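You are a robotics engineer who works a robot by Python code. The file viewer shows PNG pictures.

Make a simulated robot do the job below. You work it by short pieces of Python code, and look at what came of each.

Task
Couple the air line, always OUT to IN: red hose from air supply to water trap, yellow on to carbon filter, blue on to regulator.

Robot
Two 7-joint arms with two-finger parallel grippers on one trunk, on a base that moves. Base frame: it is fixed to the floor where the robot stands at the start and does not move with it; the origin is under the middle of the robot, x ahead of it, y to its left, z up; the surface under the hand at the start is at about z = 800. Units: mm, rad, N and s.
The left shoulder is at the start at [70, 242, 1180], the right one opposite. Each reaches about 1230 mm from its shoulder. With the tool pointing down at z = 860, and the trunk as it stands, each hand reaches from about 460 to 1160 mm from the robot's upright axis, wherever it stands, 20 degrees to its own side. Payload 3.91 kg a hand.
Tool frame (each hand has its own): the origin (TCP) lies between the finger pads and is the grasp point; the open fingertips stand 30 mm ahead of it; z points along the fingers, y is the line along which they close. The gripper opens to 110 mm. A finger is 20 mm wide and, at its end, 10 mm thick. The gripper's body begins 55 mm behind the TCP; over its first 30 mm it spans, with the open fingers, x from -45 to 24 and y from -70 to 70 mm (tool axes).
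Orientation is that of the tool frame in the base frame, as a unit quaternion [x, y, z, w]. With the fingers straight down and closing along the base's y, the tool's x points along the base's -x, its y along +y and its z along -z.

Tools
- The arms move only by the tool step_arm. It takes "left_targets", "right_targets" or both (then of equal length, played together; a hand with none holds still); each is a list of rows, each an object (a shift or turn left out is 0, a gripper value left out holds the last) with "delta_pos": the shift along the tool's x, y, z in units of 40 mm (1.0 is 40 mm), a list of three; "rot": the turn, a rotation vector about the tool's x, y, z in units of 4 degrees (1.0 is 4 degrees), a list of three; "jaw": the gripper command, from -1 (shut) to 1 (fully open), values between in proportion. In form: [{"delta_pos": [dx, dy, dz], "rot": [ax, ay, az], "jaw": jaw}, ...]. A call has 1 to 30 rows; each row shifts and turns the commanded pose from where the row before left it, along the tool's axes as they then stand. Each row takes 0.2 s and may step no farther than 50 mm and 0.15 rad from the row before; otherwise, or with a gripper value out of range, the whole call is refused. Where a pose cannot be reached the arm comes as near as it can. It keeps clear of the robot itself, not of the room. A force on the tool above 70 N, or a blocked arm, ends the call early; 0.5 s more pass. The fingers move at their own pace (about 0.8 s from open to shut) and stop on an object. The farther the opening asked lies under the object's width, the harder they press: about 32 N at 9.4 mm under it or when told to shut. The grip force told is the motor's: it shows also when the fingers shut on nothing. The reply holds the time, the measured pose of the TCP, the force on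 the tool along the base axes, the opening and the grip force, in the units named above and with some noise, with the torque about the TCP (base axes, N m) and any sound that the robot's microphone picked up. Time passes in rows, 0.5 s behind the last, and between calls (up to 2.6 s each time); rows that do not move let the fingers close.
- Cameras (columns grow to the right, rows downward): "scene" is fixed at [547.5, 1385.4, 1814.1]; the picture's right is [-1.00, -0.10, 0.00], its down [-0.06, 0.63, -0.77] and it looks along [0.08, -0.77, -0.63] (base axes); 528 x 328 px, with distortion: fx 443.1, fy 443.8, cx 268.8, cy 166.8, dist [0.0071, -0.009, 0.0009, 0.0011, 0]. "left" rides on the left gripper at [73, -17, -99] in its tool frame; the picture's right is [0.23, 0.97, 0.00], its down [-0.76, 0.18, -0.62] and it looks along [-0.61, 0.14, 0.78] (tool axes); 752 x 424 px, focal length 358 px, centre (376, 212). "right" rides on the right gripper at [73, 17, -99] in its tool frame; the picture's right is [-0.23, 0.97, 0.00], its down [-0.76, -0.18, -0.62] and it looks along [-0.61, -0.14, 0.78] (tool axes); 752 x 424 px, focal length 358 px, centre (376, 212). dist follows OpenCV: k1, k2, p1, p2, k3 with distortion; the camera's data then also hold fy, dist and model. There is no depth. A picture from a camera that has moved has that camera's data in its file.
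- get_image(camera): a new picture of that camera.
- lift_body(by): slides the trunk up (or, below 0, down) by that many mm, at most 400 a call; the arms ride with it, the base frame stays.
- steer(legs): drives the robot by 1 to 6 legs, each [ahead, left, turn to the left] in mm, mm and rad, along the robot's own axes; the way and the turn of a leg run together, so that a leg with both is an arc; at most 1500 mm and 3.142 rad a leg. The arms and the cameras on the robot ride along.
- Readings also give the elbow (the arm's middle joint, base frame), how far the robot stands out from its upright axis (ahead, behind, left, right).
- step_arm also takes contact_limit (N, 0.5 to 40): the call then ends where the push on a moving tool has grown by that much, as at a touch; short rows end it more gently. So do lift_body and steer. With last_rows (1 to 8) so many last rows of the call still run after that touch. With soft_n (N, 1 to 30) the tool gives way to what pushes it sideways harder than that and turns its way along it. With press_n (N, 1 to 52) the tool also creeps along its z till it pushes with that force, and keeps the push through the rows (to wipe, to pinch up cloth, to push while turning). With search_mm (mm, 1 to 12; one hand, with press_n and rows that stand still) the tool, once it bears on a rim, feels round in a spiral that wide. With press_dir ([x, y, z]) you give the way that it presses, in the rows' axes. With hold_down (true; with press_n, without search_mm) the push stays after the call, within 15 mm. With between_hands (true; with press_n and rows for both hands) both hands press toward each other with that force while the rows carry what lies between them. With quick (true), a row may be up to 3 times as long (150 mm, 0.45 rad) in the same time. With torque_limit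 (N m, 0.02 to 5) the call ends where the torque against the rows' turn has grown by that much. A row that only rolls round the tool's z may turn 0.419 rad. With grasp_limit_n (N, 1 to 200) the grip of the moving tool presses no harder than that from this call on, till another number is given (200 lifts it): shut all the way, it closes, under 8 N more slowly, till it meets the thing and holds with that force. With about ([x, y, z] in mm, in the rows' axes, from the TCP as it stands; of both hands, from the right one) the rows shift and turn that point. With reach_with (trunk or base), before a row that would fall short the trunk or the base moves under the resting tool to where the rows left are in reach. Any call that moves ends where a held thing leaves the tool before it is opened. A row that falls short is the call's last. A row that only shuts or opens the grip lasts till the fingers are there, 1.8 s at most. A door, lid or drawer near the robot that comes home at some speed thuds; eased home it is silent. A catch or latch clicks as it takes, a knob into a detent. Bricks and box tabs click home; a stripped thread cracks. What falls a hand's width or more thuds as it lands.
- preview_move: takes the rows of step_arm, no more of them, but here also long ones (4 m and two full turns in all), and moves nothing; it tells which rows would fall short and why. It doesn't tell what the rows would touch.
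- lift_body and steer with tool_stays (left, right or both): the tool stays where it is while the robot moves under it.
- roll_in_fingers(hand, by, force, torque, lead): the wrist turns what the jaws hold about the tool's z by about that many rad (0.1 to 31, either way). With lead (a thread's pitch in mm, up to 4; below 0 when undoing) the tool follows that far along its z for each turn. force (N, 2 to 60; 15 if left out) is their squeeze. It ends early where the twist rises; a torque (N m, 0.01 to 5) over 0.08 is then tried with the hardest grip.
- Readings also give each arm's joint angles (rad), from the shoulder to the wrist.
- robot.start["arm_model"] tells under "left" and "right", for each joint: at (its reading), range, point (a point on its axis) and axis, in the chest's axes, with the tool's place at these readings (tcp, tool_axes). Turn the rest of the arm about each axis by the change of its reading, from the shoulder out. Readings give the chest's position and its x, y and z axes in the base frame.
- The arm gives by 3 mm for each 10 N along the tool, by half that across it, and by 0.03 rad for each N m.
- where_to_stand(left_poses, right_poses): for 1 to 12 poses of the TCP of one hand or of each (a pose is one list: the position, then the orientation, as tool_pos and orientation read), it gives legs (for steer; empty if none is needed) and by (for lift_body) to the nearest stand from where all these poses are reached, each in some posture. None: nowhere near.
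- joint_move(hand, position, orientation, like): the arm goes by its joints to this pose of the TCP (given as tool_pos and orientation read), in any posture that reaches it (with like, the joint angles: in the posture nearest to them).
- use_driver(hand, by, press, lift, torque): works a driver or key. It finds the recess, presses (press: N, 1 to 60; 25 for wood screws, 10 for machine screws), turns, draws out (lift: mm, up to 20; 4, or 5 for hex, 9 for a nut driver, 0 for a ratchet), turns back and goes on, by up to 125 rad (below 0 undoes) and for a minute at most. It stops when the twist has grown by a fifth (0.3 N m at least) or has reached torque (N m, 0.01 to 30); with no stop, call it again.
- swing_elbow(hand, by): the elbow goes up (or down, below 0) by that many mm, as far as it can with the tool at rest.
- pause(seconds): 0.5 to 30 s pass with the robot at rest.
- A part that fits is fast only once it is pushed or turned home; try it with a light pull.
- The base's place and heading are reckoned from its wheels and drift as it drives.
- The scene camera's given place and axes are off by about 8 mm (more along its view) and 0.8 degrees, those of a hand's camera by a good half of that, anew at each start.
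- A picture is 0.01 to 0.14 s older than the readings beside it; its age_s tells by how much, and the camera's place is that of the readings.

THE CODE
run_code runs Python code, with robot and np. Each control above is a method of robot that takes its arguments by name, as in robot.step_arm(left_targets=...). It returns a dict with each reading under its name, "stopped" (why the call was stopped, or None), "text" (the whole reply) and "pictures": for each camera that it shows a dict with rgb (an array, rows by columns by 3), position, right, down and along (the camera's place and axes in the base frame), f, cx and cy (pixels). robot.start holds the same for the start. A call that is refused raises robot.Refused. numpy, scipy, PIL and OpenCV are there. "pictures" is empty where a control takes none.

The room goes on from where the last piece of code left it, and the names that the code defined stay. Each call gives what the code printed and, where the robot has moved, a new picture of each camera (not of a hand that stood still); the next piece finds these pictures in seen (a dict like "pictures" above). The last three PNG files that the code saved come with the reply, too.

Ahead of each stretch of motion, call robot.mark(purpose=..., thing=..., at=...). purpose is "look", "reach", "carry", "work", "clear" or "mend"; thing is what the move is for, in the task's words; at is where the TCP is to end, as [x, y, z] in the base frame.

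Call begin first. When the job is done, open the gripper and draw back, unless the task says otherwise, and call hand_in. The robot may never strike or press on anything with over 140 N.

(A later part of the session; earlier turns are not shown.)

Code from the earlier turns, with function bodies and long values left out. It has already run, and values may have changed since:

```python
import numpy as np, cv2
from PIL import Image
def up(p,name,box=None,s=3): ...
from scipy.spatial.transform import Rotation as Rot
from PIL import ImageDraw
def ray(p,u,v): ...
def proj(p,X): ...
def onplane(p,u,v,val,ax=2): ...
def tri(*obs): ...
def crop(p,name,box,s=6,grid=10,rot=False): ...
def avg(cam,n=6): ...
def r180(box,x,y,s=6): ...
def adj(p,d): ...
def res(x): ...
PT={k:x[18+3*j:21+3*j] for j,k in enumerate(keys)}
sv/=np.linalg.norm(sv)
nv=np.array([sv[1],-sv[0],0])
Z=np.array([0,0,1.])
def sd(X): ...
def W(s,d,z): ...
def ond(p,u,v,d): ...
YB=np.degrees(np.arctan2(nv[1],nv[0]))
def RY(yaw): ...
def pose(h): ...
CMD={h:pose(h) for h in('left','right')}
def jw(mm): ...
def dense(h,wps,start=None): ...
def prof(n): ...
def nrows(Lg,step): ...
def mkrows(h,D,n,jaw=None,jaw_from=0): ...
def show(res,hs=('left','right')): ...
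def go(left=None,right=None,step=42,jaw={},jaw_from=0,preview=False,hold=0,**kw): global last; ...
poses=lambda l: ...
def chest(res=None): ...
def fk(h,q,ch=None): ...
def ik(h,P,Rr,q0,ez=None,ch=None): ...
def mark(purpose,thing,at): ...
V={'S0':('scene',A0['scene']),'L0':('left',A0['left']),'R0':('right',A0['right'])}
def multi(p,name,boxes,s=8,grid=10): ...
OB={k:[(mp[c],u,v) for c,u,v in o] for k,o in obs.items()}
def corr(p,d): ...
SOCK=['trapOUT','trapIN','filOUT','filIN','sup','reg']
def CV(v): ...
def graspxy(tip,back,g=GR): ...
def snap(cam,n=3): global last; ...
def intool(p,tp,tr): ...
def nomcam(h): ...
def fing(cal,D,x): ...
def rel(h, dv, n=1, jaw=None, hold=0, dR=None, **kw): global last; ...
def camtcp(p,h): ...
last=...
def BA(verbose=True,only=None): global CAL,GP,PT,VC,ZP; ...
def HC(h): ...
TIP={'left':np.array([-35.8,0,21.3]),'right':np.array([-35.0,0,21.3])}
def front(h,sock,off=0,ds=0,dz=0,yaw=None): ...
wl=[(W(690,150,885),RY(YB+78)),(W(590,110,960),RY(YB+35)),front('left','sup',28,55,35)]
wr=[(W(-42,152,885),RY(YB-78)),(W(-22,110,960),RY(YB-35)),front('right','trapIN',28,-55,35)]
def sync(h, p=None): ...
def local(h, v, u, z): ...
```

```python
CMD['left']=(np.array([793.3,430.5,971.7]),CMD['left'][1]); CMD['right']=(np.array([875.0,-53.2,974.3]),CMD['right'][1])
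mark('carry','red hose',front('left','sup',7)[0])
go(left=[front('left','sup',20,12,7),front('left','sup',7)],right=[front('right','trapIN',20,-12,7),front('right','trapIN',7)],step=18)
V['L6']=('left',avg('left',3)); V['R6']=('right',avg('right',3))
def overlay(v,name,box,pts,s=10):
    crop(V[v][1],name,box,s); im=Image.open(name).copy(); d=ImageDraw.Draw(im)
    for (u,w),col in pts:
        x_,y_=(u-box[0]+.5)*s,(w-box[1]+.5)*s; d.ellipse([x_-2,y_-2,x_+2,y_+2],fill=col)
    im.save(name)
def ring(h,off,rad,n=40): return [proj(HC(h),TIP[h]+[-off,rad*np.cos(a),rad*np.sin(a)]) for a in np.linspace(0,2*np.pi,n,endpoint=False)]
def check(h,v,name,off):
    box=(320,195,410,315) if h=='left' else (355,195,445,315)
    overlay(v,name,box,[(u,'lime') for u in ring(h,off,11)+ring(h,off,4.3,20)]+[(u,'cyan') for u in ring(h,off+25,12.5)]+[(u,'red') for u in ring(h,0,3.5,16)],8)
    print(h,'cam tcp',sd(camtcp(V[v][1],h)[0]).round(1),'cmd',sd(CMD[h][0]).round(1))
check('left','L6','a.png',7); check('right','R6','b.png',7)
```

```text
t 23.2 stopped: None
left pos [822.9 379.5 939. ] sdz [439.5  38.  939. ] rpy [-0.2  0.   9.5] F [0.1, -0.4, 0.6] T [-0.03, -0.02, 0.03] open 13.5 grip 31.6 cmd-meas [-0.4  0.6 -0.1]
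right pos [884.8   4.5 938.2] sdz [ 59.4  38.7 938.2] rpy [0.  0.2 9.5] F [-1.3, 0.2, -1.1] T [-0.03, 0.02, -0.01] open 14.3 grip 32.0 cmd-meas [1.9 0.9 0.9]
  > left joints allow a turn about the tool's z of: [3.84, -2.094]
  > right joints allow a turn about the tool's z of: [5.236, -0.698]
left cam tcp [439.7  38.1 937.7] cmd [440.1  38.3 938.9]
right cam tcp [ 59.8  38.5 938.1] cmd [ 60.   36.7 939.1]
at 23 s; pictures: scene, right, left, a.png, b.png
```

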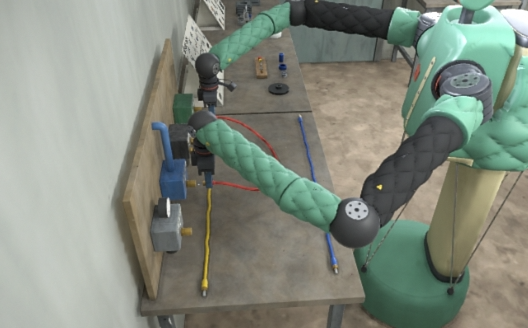

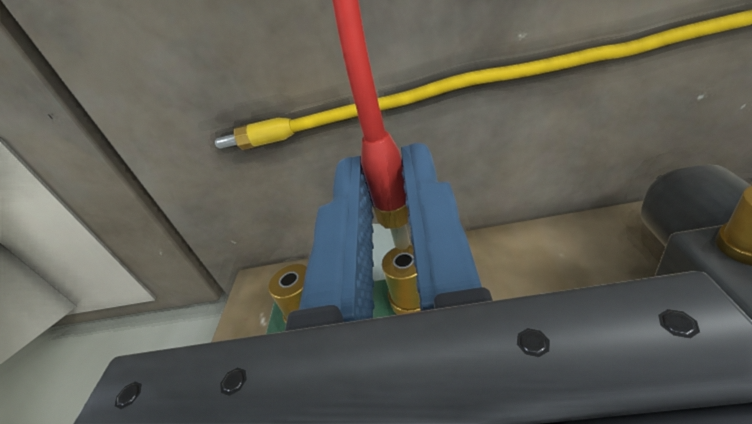

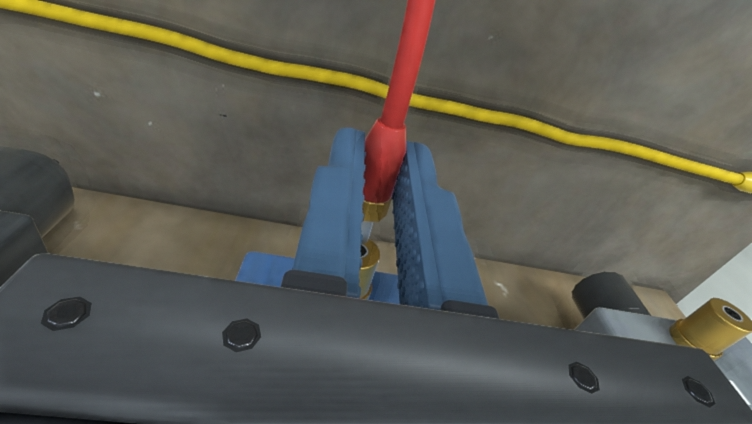

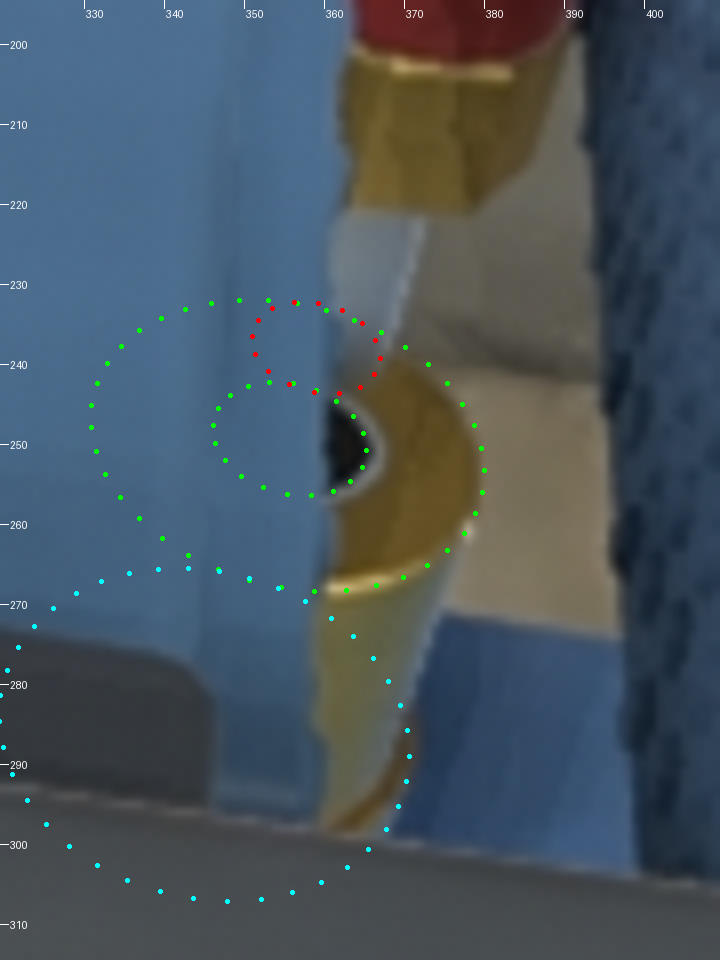

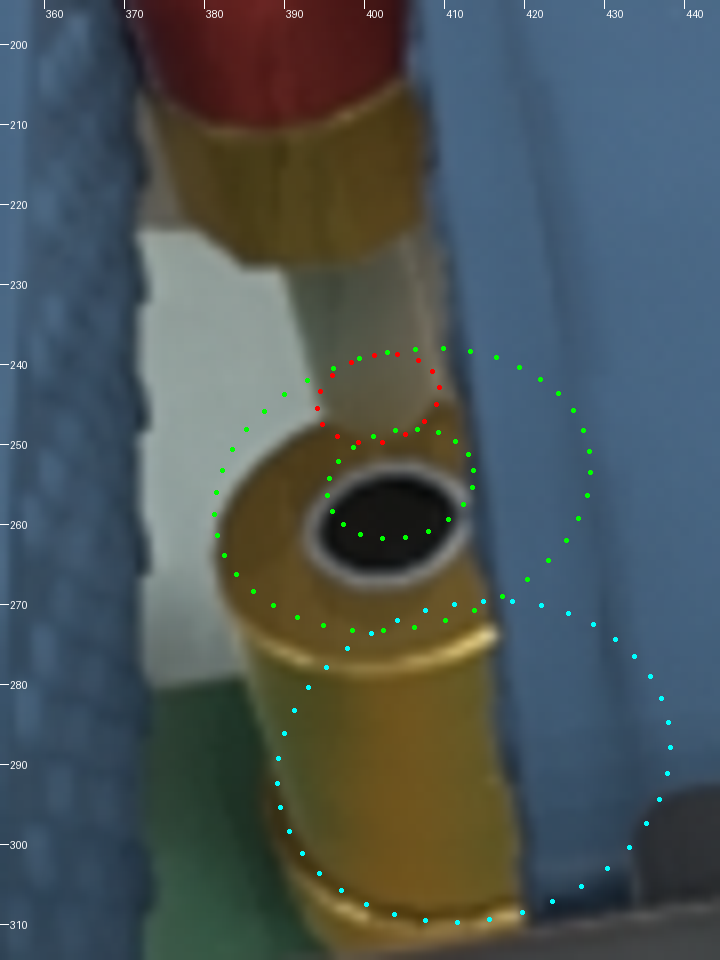

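```python
def press(h,n=28,search=4,rows=5):
    global last
    res=robot.step_arm(**{h+'_targets':[{'delta_pos':[0,0,0]}]*rows},press_n=n,search_mm=search,press_dir=[-1,0,0]); last=res
    CMD[h]=(pose(h)[0],CMD[h][1]); show(res,[h]); return res
mark('work','red hose into air supply OUT',front('left','sup',-16)[0])
r=press('left')
V['L7']=('left',avg('left',3)); check('left','L7','a.png',-16)
```

```text
t 29.0 stopped: stopped in row 5 (left hand): it sank and bears again, or is held from two sides; the commanded pose is now the measured one
left pos [847.8 383.5 941.8] sdz [439.3  12.8 941.8] rpy [0.1 6.1 9.7] F [-5.7, -0.9, -0.5] T [0.01, 0.03, 0.0] open 13.5 grip 32.2 cmd-meas [0. 0. 0.]
  > left joints allow a turn about the tool's z of: [3.665, -2.269]
  > the left tool went since the first touch: [14.3, 2.5, 1.7]
  > heard: snap
  > stopped in row 5 (left hand): it sank and bears again, or is held from two sides; the commanded pose is now the measured one
left cam tcp [439.5  13.4 940.4] cmd [439.3  12.8 941.8]
at 29 s; pictures: scene, left, a.png
```

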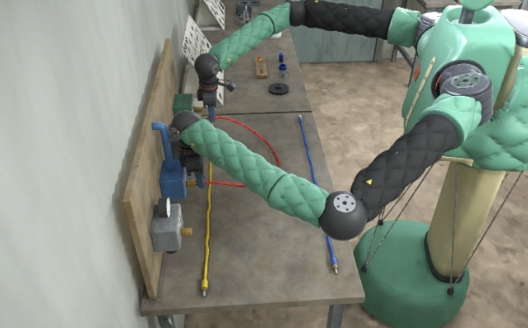

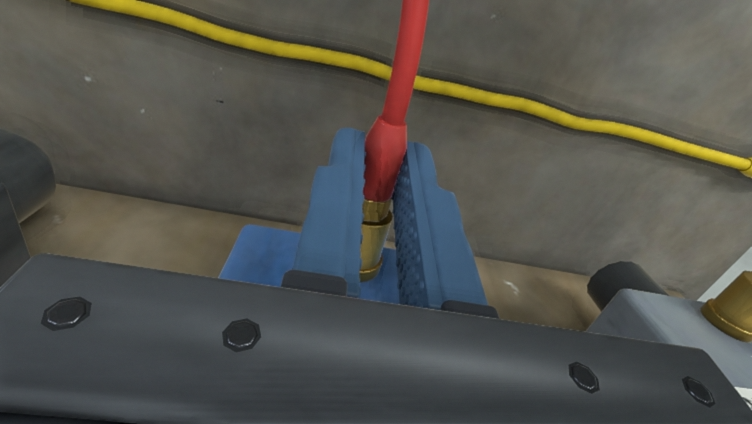

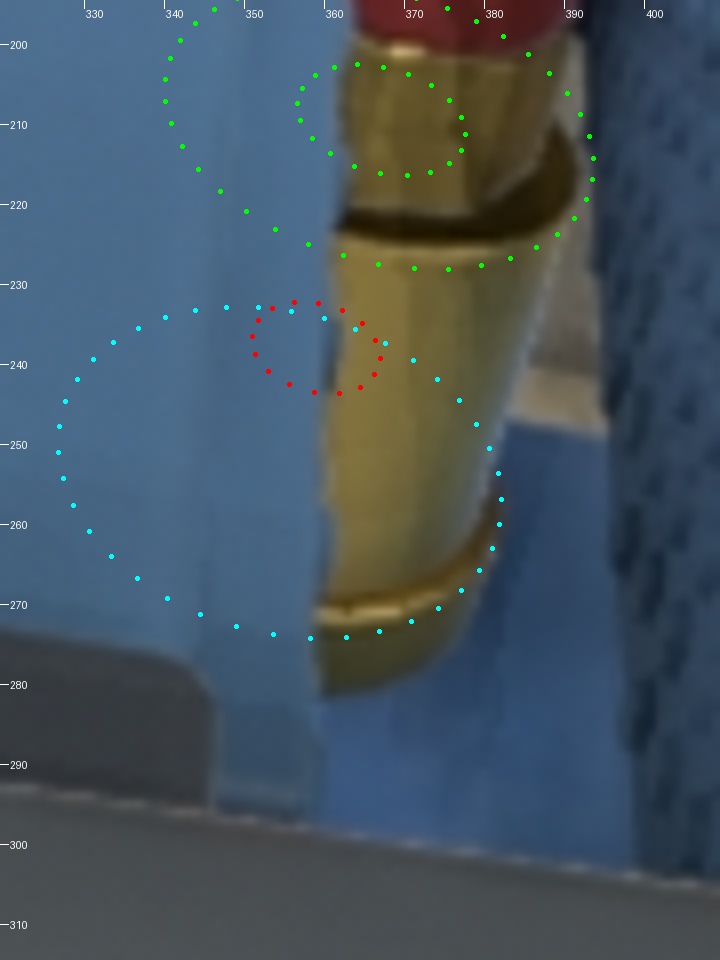

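```python
CMD['left']=pose('left')
mark('work','red hose: light pull at air supply OUT',CMD['left'][0]-nv*3)
r=rel('left',-nv*6,n=4,contact_limit=13)
```

```text
t 30.5 stopped: stopped in row 4 (left hand): the force on the tool changed by as much as was asked; the commanded pose now lies on the row's line, as far along as the tool got
left pos [847.5 383.5 941.6] sdz [439.4  13.1 941.6] rpy [-0.1  5.6  9.4] F [3.4, -0.8, -1.8] T [0.01, -0.16, -0.01] open 13.5 grip 32.2 cmd-meas [0. 0. 0.]
  > left joints allow a turn about the tool's z of: [3.665, -2.269]
  > stopped in row 4 (left hand): the force on the tool changed by as much as was asked; the commanded pose now lies on the row's line, as far along as the tool got
at 30 s; pictures: scene
```

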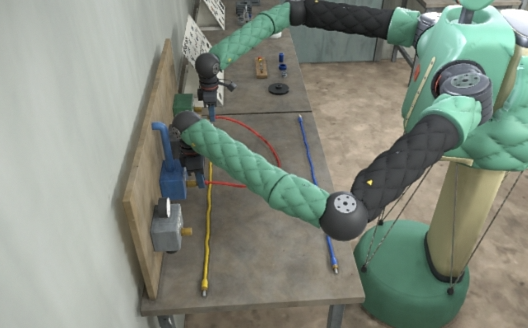

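```python
def press(h,n=26,search=4,pre=None):
    global last
    if pre is not None: rel(h,pre,n=1)
    res=robot.step_arm(**{h+'_targets':[{'delta_pos':[0,0,0]}]*5},press_n=n,search_mm=search,press_dir=[-1,0,0],about=[float(a) for a in TIP[h]]); last=res
    CMD[h]=pose(h); show(res,[h]); return res
mark('work','red hose into water trap IN',front('right','trapIN',-16)[0])
r=press('right',pre=nv*5-sv*0.9+Z*0.7)
V['R7']=('right',avg('right',3)); check('right','R7','a.png',-16)
```

```text
t 31.7 stopped: None
right pos [889.3   2.7 939.7] sdz [ 56.9  34.6 939.7] rpy [0.  0.2 9.5] F [-0.3, -0.1, 0.3] T [0.0, 0.04, 0.04] open 14.3 grip 31.7 cmd-meas [2.5 2.6 0.1]
  > right joints allow a turn about the tool's z of: [5.236, -0.698]
t 41.2 stopped: stopped in row 5 (right hand): it sank and bears again, or is held from two sides; the commanded pose is now the measured one
right pos [918.    8.4 938.6] sdz [ 57.8   5.4 938.6] rpy [0.2 2.1 9.5] F [-4.0, 0.1, 3.2] T [0.01, -0.06, -0.05] open 14.3 grip 32.3 cmd-meas [0. 0. 0.]
  > right joints allow a turn about the tool's z of: [5.411, -0.524]
  > the right tool went since the first touch: [20.4, 3.5, -0.3]
  > stopped in row 5 (right hand): it sank and bears again, or is held from two sides; the commanded pose is now the measured one
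right cam tcp [ 59.7   5.4 938.5] cmd [ 57.8   5.4 938.6]
at 41 s; pictures: scene, right, a.png
```

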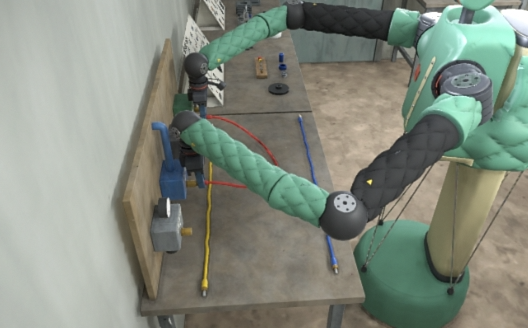

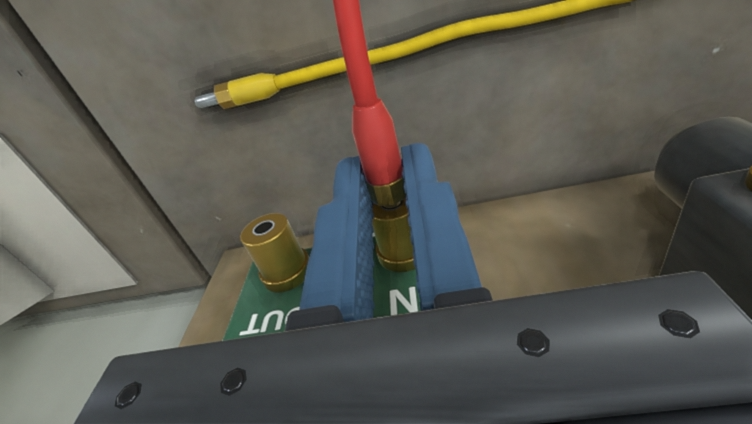

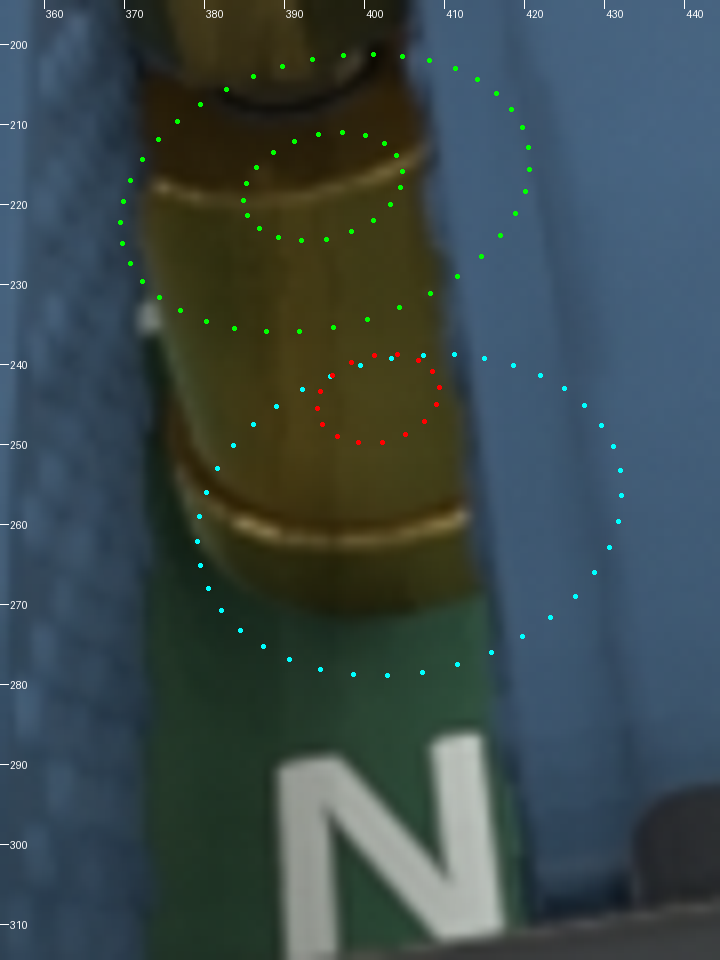

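```python
p=dict(V['R7'][1]); p['rgb']=np.clip((p['rgb']/255)**0.65*255,0,255)
crop(p,'a.png',(335,85,445,280),6)
V['S7']=('scene',avg('scene',6)); crop(V['S7'][1],'b.png',(160,40,300,200),7)
print(last['text'])
```

```text
time_s: 41.2
left_tool_pos: [847.7, 383.5, 941.8]
left_orientation: [-0.083, 0.995, -0.003, -0.052]
left_ft_force: [-0.5, -0.4, 0.8]
left_mean force: [4.05, 0.51, -0.53]
left_ft_torque: [0.04, -0.04, 0.02]
left_opening: 13.5
left_gripper_force: 32.2
left_joint angles: [1.269, 0.881, -1.187, 1.543, 1.438, -1.778, 0.787]
left_elbow: [428.3, 635.8, 1078.2]
right_tool_pos: [918.0, 8.4, 938.6]
right_orientation: [-0.083, 0.996, 0.0, -0.018]
right_ft_force: [-4.0, 0.1, 3.2]
right_mean force: [-11.39, -1.32, 0.35]
right_ft_torque: [0.01, -0.06, -0.05]
right_opening: 14.3
right_gripper_force: 32.3
right_joint angles: [1.597, 0.321, -1.686, 1.279, -1.497, 1.491, -2.354]
right_elbow: [594.7, -377.5, 1185.3]
right joints allow a turn about the tool's z of: [5.411, -0.524]
the right tool went since the first touch: [20.4, 3.5, -0.3]
trunk travel left (down, up): [-621.0, 319.0]
robot x, y, heading: [1.3, -0.3, 0.003]
stands out: [984.0, 270.0, 734.0, 464.0]
chest position: [13.2, 2.8, 1174.2]
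chest axes: [[0.9999, 0.0003, -0.0107], [-0.0003, 1.0, -0.0024], [0.0107, 0.0024, 0.9999]]
stopped in row 5 (right hand): it sank and bears again, or is held from two sides; the commanded pose is now the measured one
at 41 s; pictures: a.png, b.png
```

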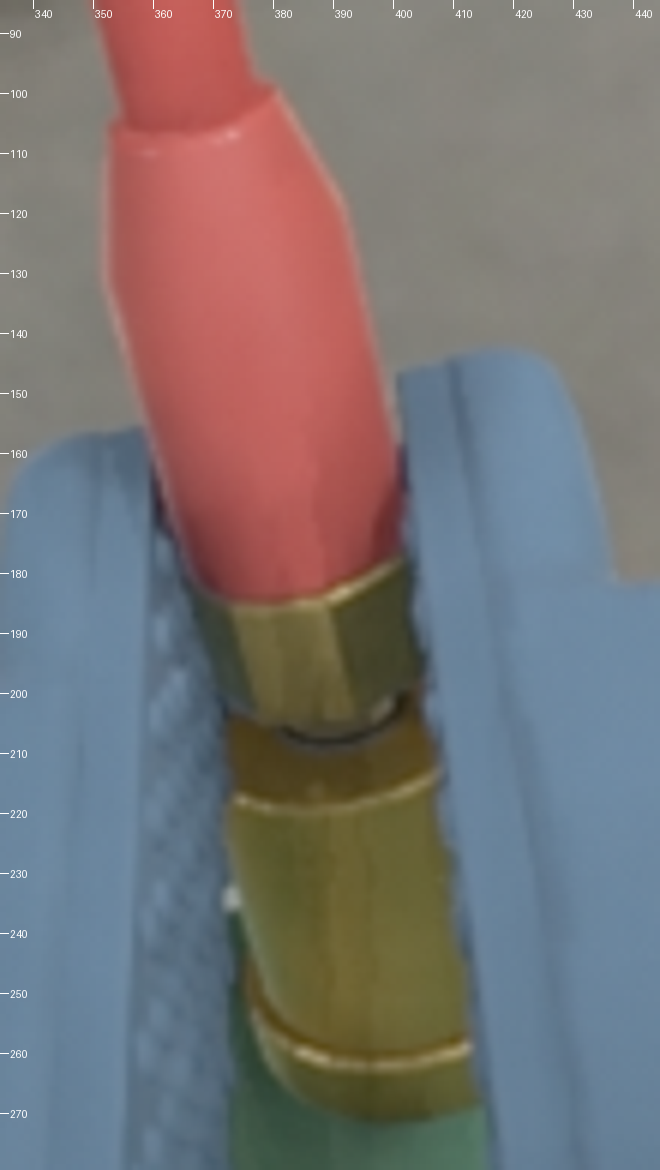

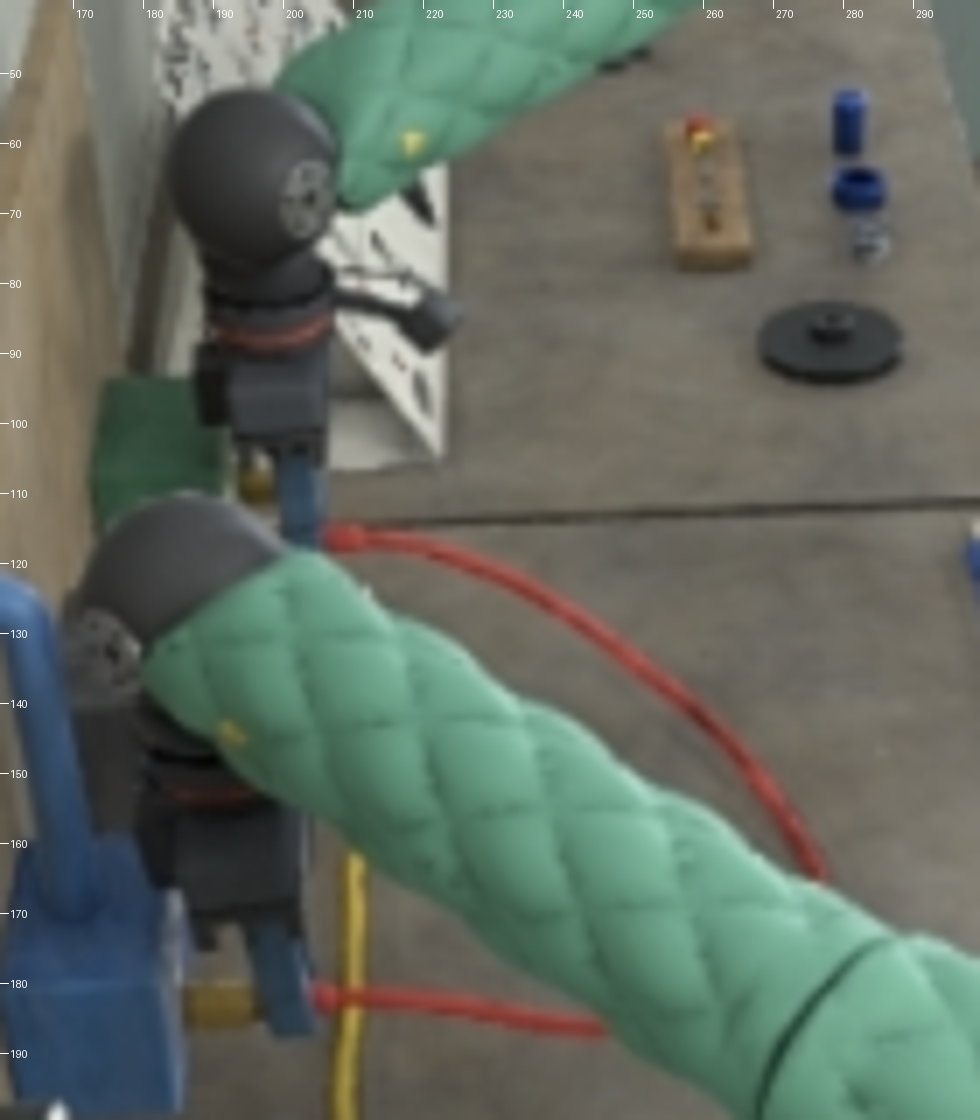

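```python
print(onplane(HC('right'),365.8,101,21.3).round(1))
p,r=pose('right'); tgt=p-nv*13.5+Z*(-0.3)
mark('mend','red hose at water trap IN: new grip on the sleeve',tgt)
CMD['right']=(p,r)
rows,end=mkrows('right',dense('right',[(tgt,RY(YB))]),2)
rows=[{'jaw':jw(21)}]+rows+[{'jaw':-1},{}]
last=robot.step_arm(right_targets=rows); CMD['right']=end; show(last,['right'])
V['R8']=('right',avg('right',3))
def gam(v,name,box,s=6):
    p=dict(V[v][1]); p['rgb']=np.clip((p['rgb']/255)**0.7*255,0,255); crop(p,name,box,s)
gam('R8','a.png',(335,105,445,300))
```

```text
[33.   0.5 21.3]
t 44.7 stopped: None
right pos [904.7   6.8 940.8] sdz [ 58.4  18.7 940.8] rpy [-0.1  0.   9.4] F [-1.4, -2.7, 1.8] T [-0.04, 0.01, -0.01] open 14.3 grip 31.7 cmd-meas [-0.  -0.6 -2.5]
  > right joints allow a turn about the tool's z of: [5.236, -0.524]
at 45 s; pictures: scene, right, a.png
```

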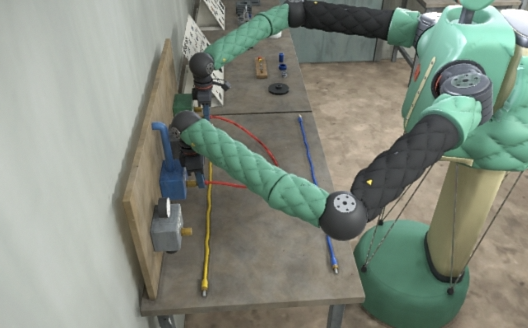

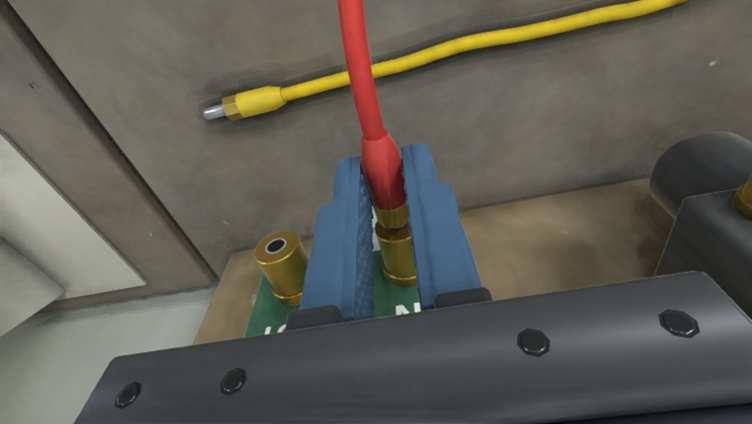

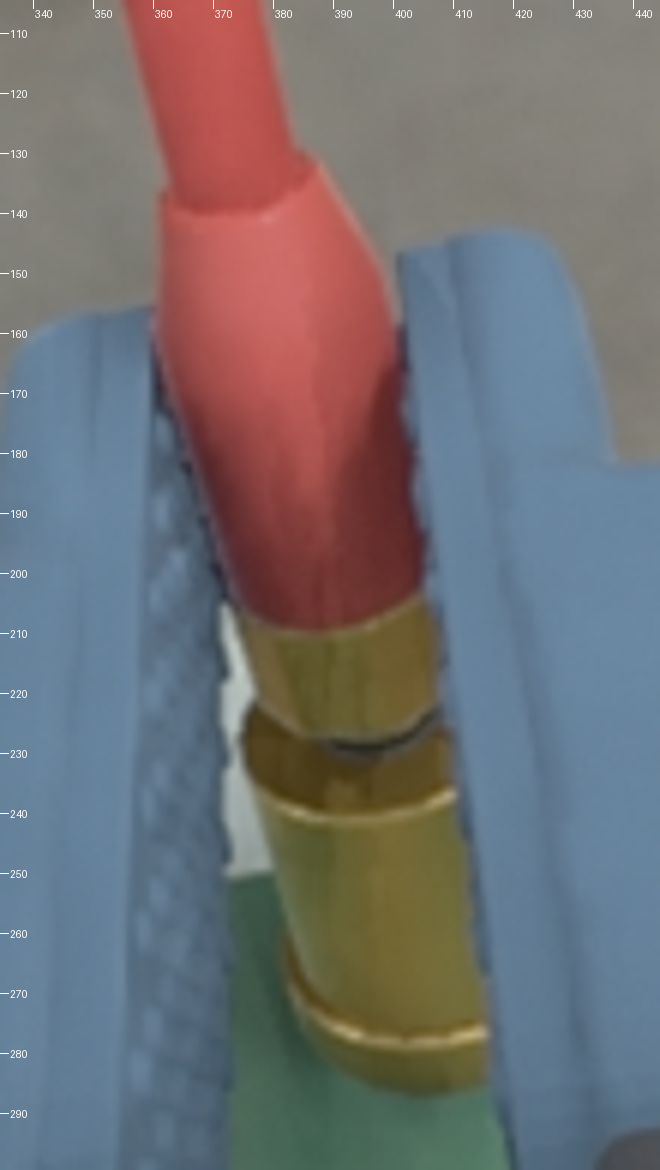

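```python
mark('mend','red hose into water trap IN',CMD['right'][0]+nv*5)
r=rel('right',nv*11.5-sv*0.4,n=4,contact_limit=34)
V['R9']=('right',avg('right',3)); gam('R9','a.png',(335,105,445,300))
```

```text
t 45.9 stopped: None
right pos [912.    8.  939.9] sdz [ 58.4  11.3 939.9] rpy [-0.   0.8  9.4] F [-17.3, -6.6, 3.3] T [-0.1, 0.41, -0.08] open 14.4 grip 31.6 cmd-meas [ 4.1 -0.3 -1.6]
  > right joints allow a turn about the tool's z of: [5.411, -0.524]
at 46 s; pictures: scene, right, a.png
```

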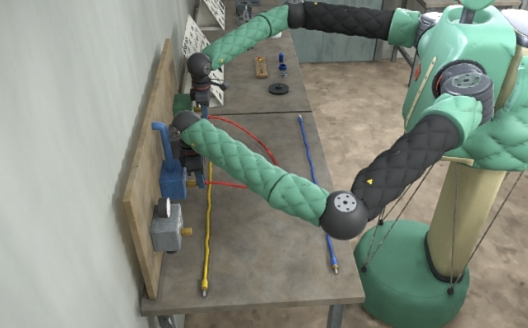

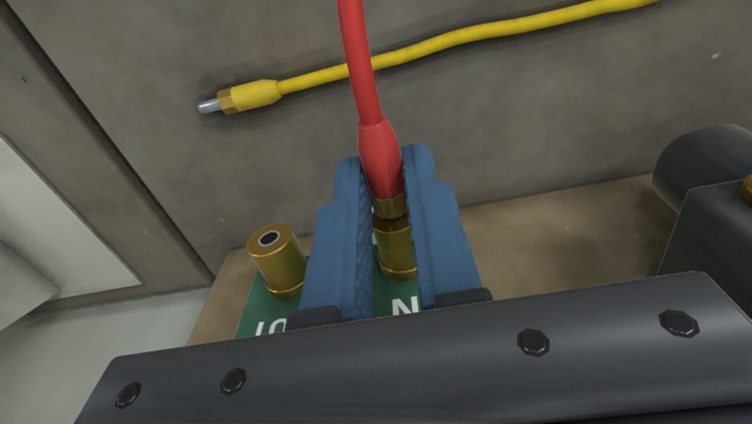

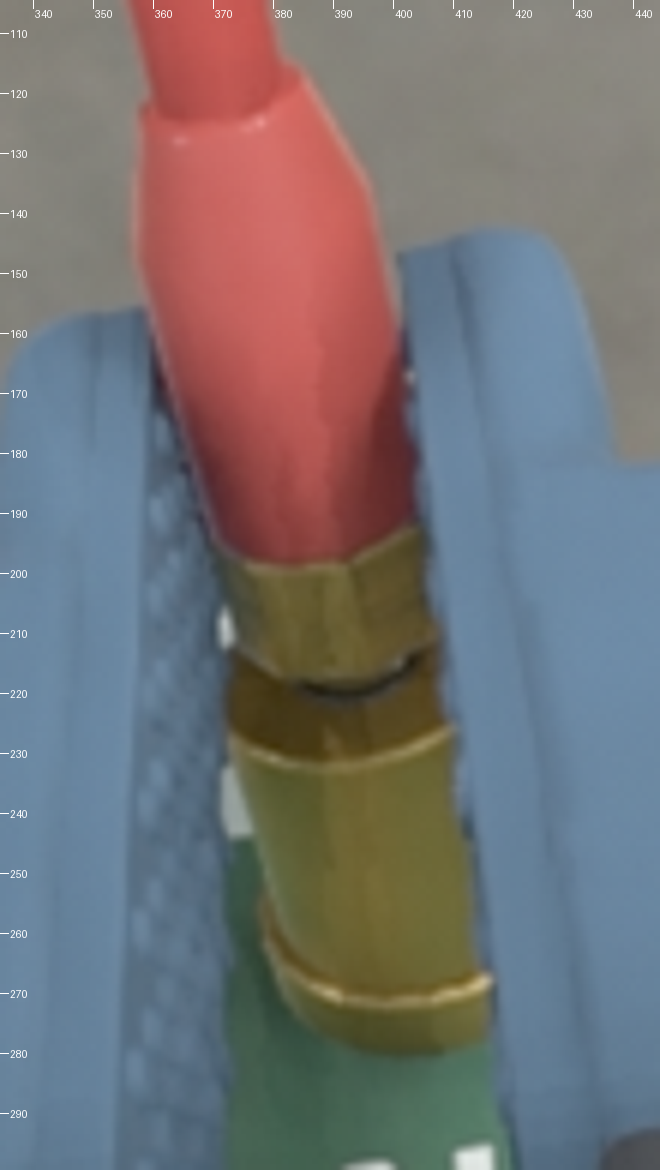

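```python
xr=onplane(HC('right'),371.3,119,21.3); print(xr.round(1))
p,r=pose('right'); c=CMD['right'][0]
back=(c-p)@nv+xr[0]+11.0
tgt=c-nv*back-sv*0.5
mark('mend','red hose at water trap IN: grip behind the sleeve',tgt)
rows,end=mkrows('right',dense('right',[(tgt,RY(YB))],start=(c-nv*4,RY(YB))),3)
rows=[{'delta_pos':[4/40,0,0],'jaw':jw(23)}]+rows+[{'jaw':-1},{}]
last=robot.step_arm(right_targets=rows); CMD['right']=end; show(last,['right'])
V['R10']=('right',avg('right',3)); gam('R10','a.png',(335,125,455,320))
```

```text
[26.4  0.8 21.3]
t 47.8 stopped: None
right pos [873.6   2.1 937. ] sdz [ 58.9  50.2 937. ] rpy [-0.  -0.2  9.5] F [-1.7, -0.1, -0.3] T [-0.02, 0.01, 0.02] open 6.2 grip 31.9 cmd-meas [ 1.7 -1.7  1.3]
  > right joints allow a turn about the tool's z of: [5.236, -0.698]
at 48 s; pictures: scene, right, a.png
```

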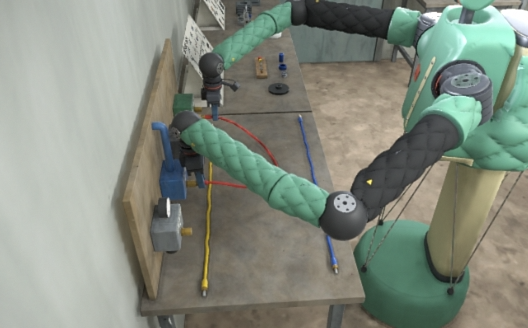

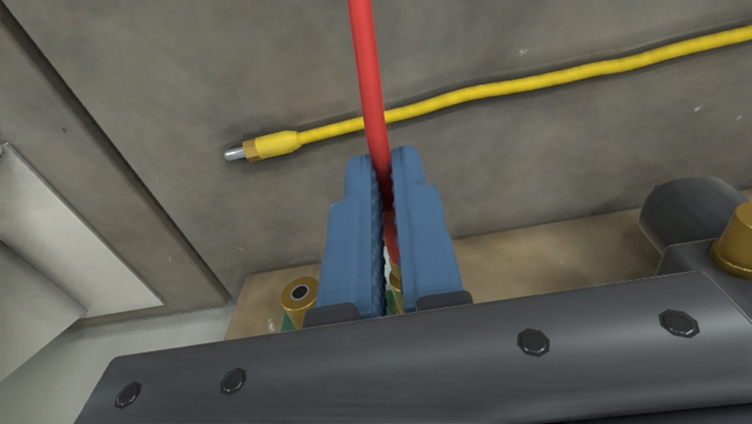

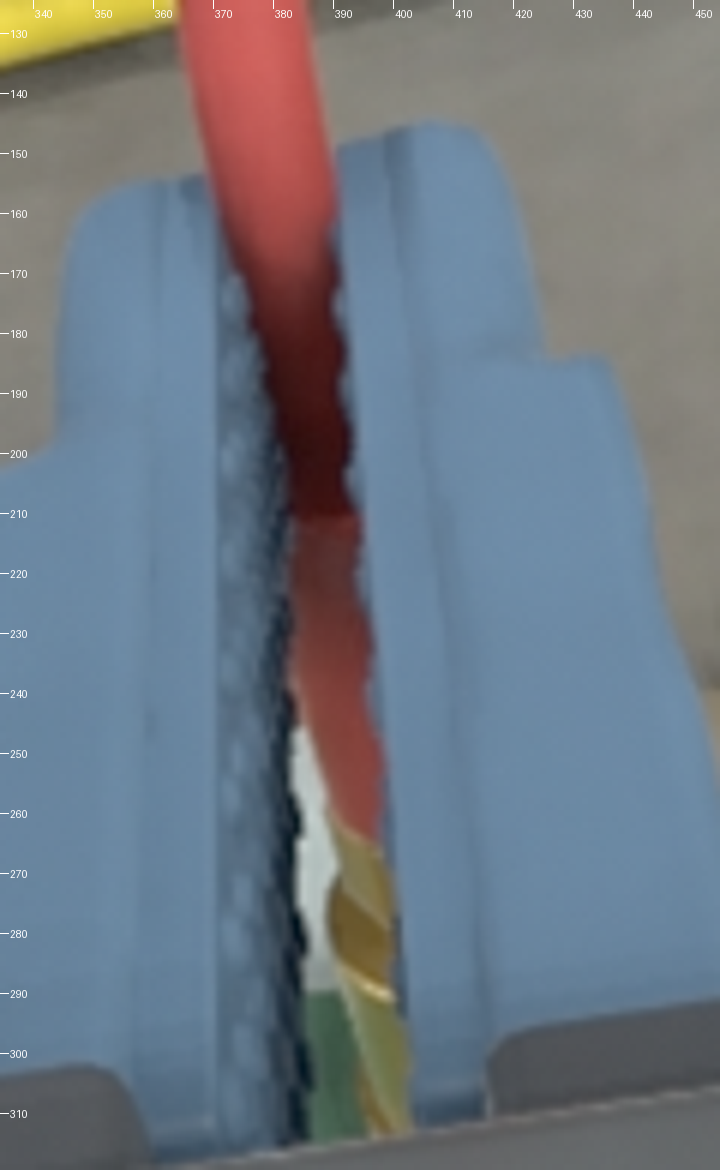

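```python
mark('mend','red hose into water trap IN',CMD['right'][0]+nv*6)
r=rel('right',nv*15,n=6,contact_limit=34)
V['R11']=('right',avg('right',3)); gam('R11','a.png',(335,125,455,320))
```

```text
t 49.3 stopped: None
right pos [880.1   3.3 937. ] sdz [ 59.   43.6 937. ] rpy [-0.   1.2  9.4] F [-32.6, -7.4, 2.2] T [-0.14, 0.69, 0.01] open 6.2 grip 32.5 cmd-meas [10.  -0.5  1.3]
  > right joints allow a turn about the tool's z of: [5.236, -0.698]
  > heard: snap
at 49 s; pictures: scene, right, a.png
```

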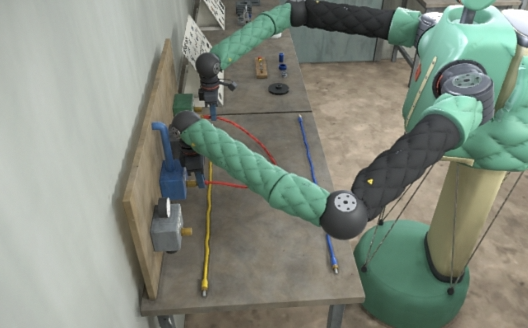

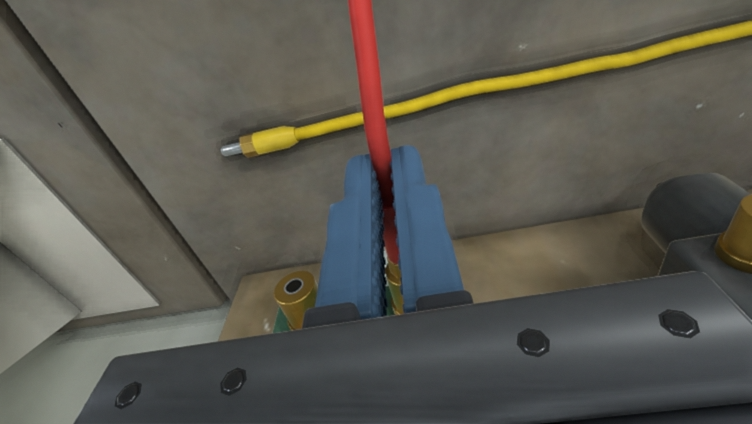

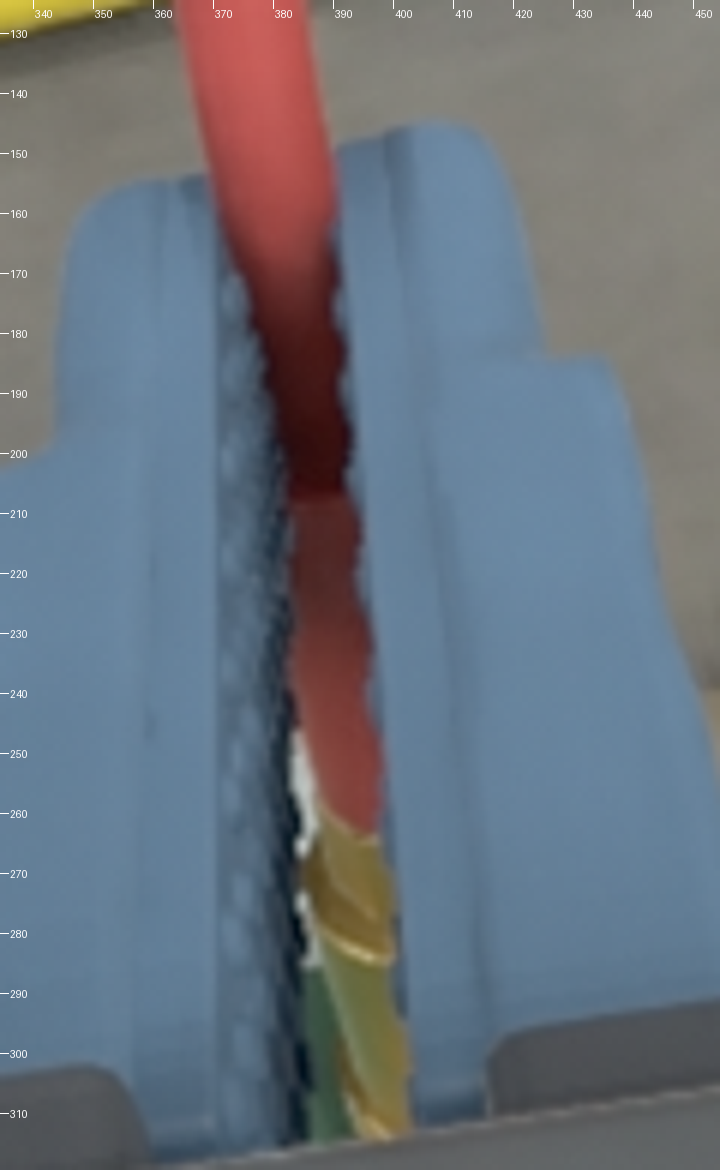

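```python
mark('work','red hose: light pull at water trap IN',pose('right')[0]-nv*2)
r=rel('right',-nv*11,n=4)
V['R12']=('right',avg('right',3)); gam('R12','a.png',(335,125,455,320))
V['S12']=('scene',avg('scene',6)); crop(V['S12'][1],'b.png',(150,90,370,310),5)
```

```text
t 50.4 stopped: None
right pos [876.8   2.4 939.1] sdz [ 58.7  47.  939.1] rpy [-0.  -0.2  9.3] F [-0.5, -0.4, -0.5] T [0.01, 0.03, -0.01] open 6.2 grip 32.2 cmd-meas [ 2.5 -1.4 -0.8]
  > right joints allow a turn about the tool's z of: [5.236, -0.698]
at 50 s; pictures: scene, a.png, b.png
```

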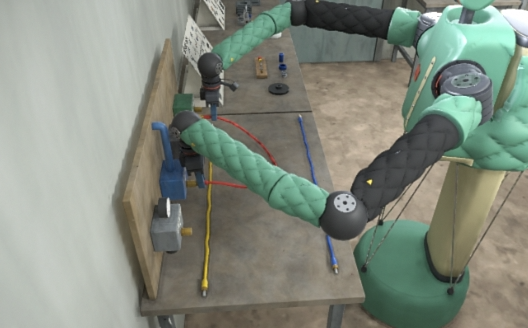

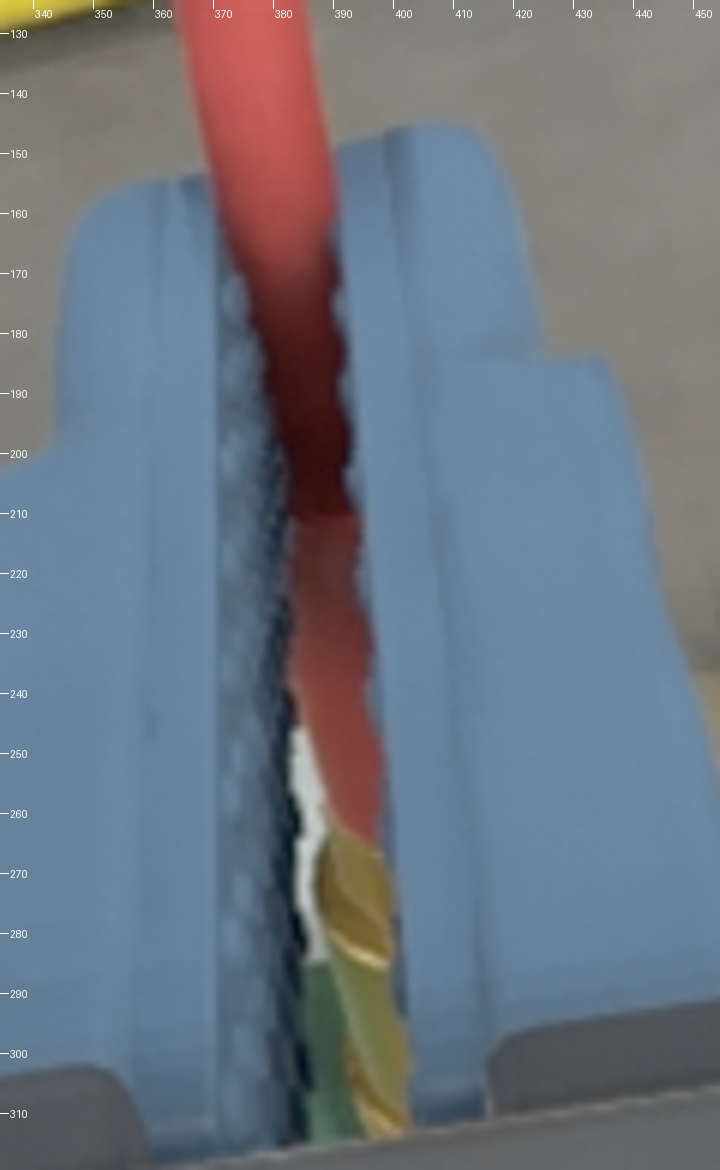

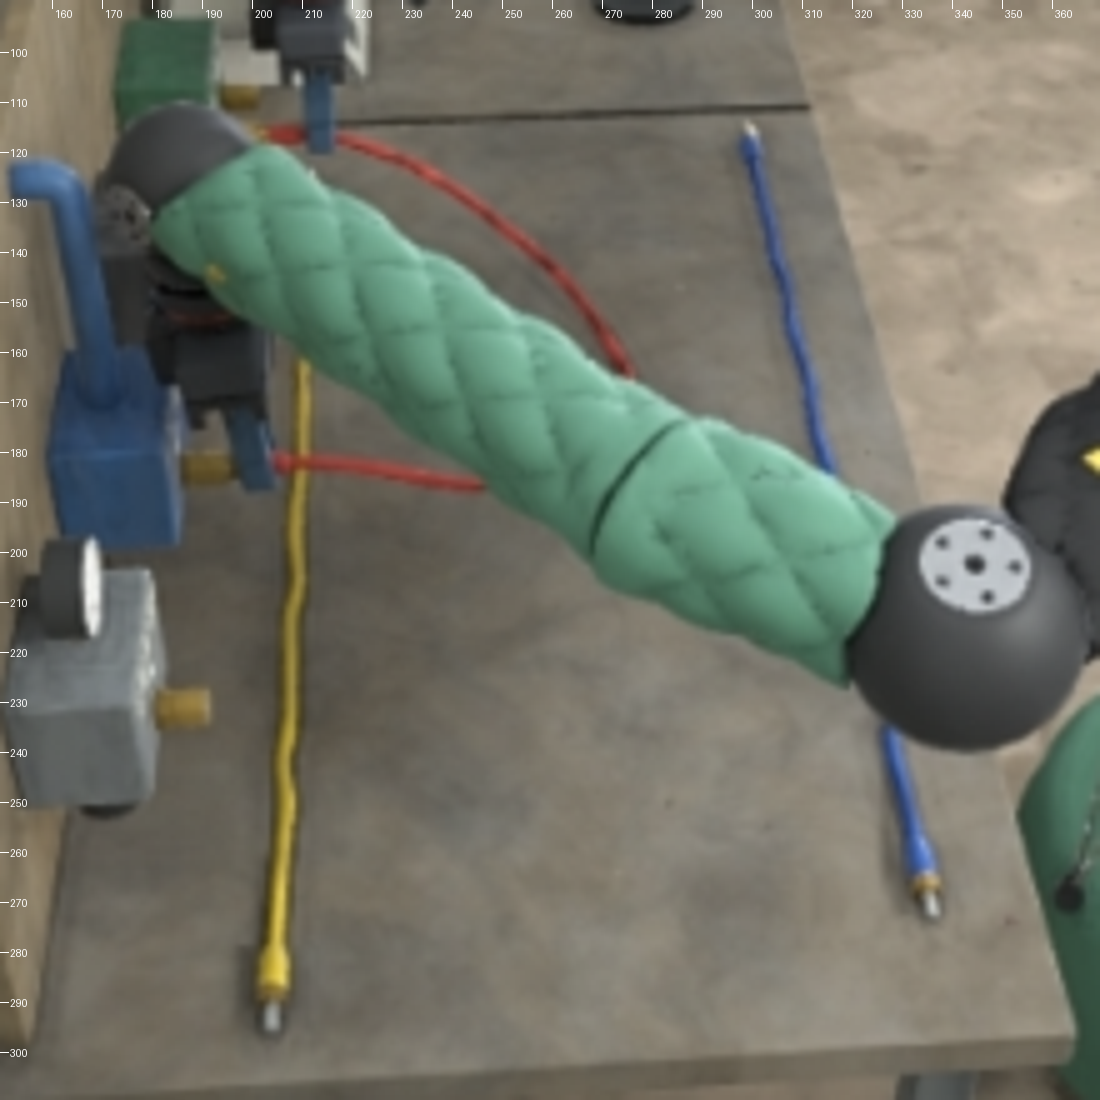

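```python
r=rel('right',-nv*3,n=1,hold=2)
print(r.get('right_mean force'))
V['R13']=('right',avg('right',3)); gam('R13','a.png',(335,125,455,320))
```

```text
t 51.1 stopped: None
right pos [875.7   3.  938.2] sdz [ 59.4  48.  938.2] rpy [-0.  -0.5  9.3] F [3.2, 0.6, 0.5] T [-0.01, -0.05, 0.0] open 6.2 grip 31.5 cmd-meas [ 0.6 -2.5  0.1]
  > right joints allow a turn about the tool's z of: [5.236, -0.698]
[3.45, 0.76, 0.06]
at 51 s; pictures: scene, a.png
```

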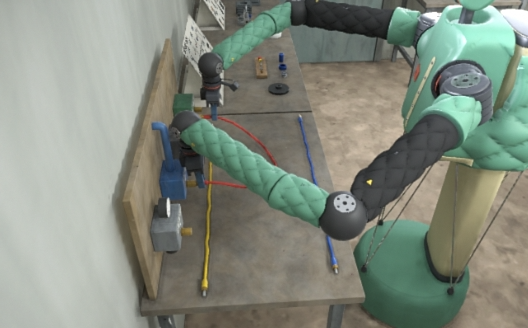

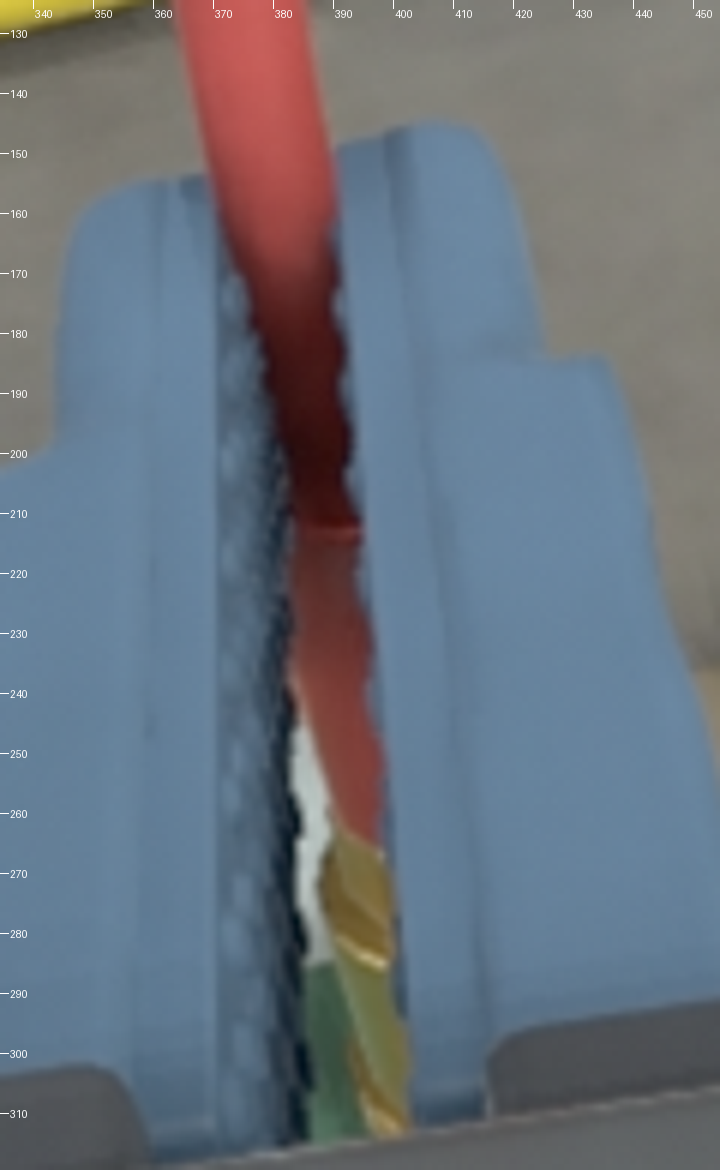

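```python
GR=39
gy,yy=graspxy(PT['yelL'],PT['yelLb'],GR); print(sd(gy),yy)
Ryl=Rot.from_rotvec(-sv*np.radians(5))*RY(yy-6)
print('tool z',Ryl.apply([0,0,1])@nv)
tcp_y=np.array([gy[0],gy[1],807.8])-Ryl.apply([0,0,23.5]); print(sd(tcp_y))
for nm,q in {'cam lo':[80,-38,-91],'cam far':[105,-38,-105],'body':[24,-70,-55],'body2':[-45,-70,-55],'tip out':[0,25,30],'tip in':[0,-25,30]}.items(): print(nm,sd(tcp_y+Ryl.apply(q)).round(0))
CMD['left']=pose('left'); CMD['right']=(pose('right')[0],RY(YB))
wl=[(W(440,22,985),RY(YB)),(W(500,85,1010),RY(YB+20)),(W(670,95,990),RY(YB+65)),(tcp_y+Z*85-nv*12,Ryl),(tcp_y+Z*28,Ryl)]
wr=[(W(57,58,985),RY(YB)),(W(0,170,1020),RY(YB-30)),(W(-160,370,990),RY(YB-90))]
go(left=wl,right=wr,step=38,preview=True)
```

```text
[734.39064019  25.42293856 807.87835061] 98.40022172167261
tool z 0.0871557427476582
[734.39064019  27.47109851 831.21057541]
cam lo [650.   8. 924.]
cam far [626.  12. 938.]
body [702. -34. 892.]
body2 [770. -42. 893.]
tip out [737.  50. 799.]
tip in [731.   0. 803.]
18 every row is in reach
at 51 s; pictures: scene
```

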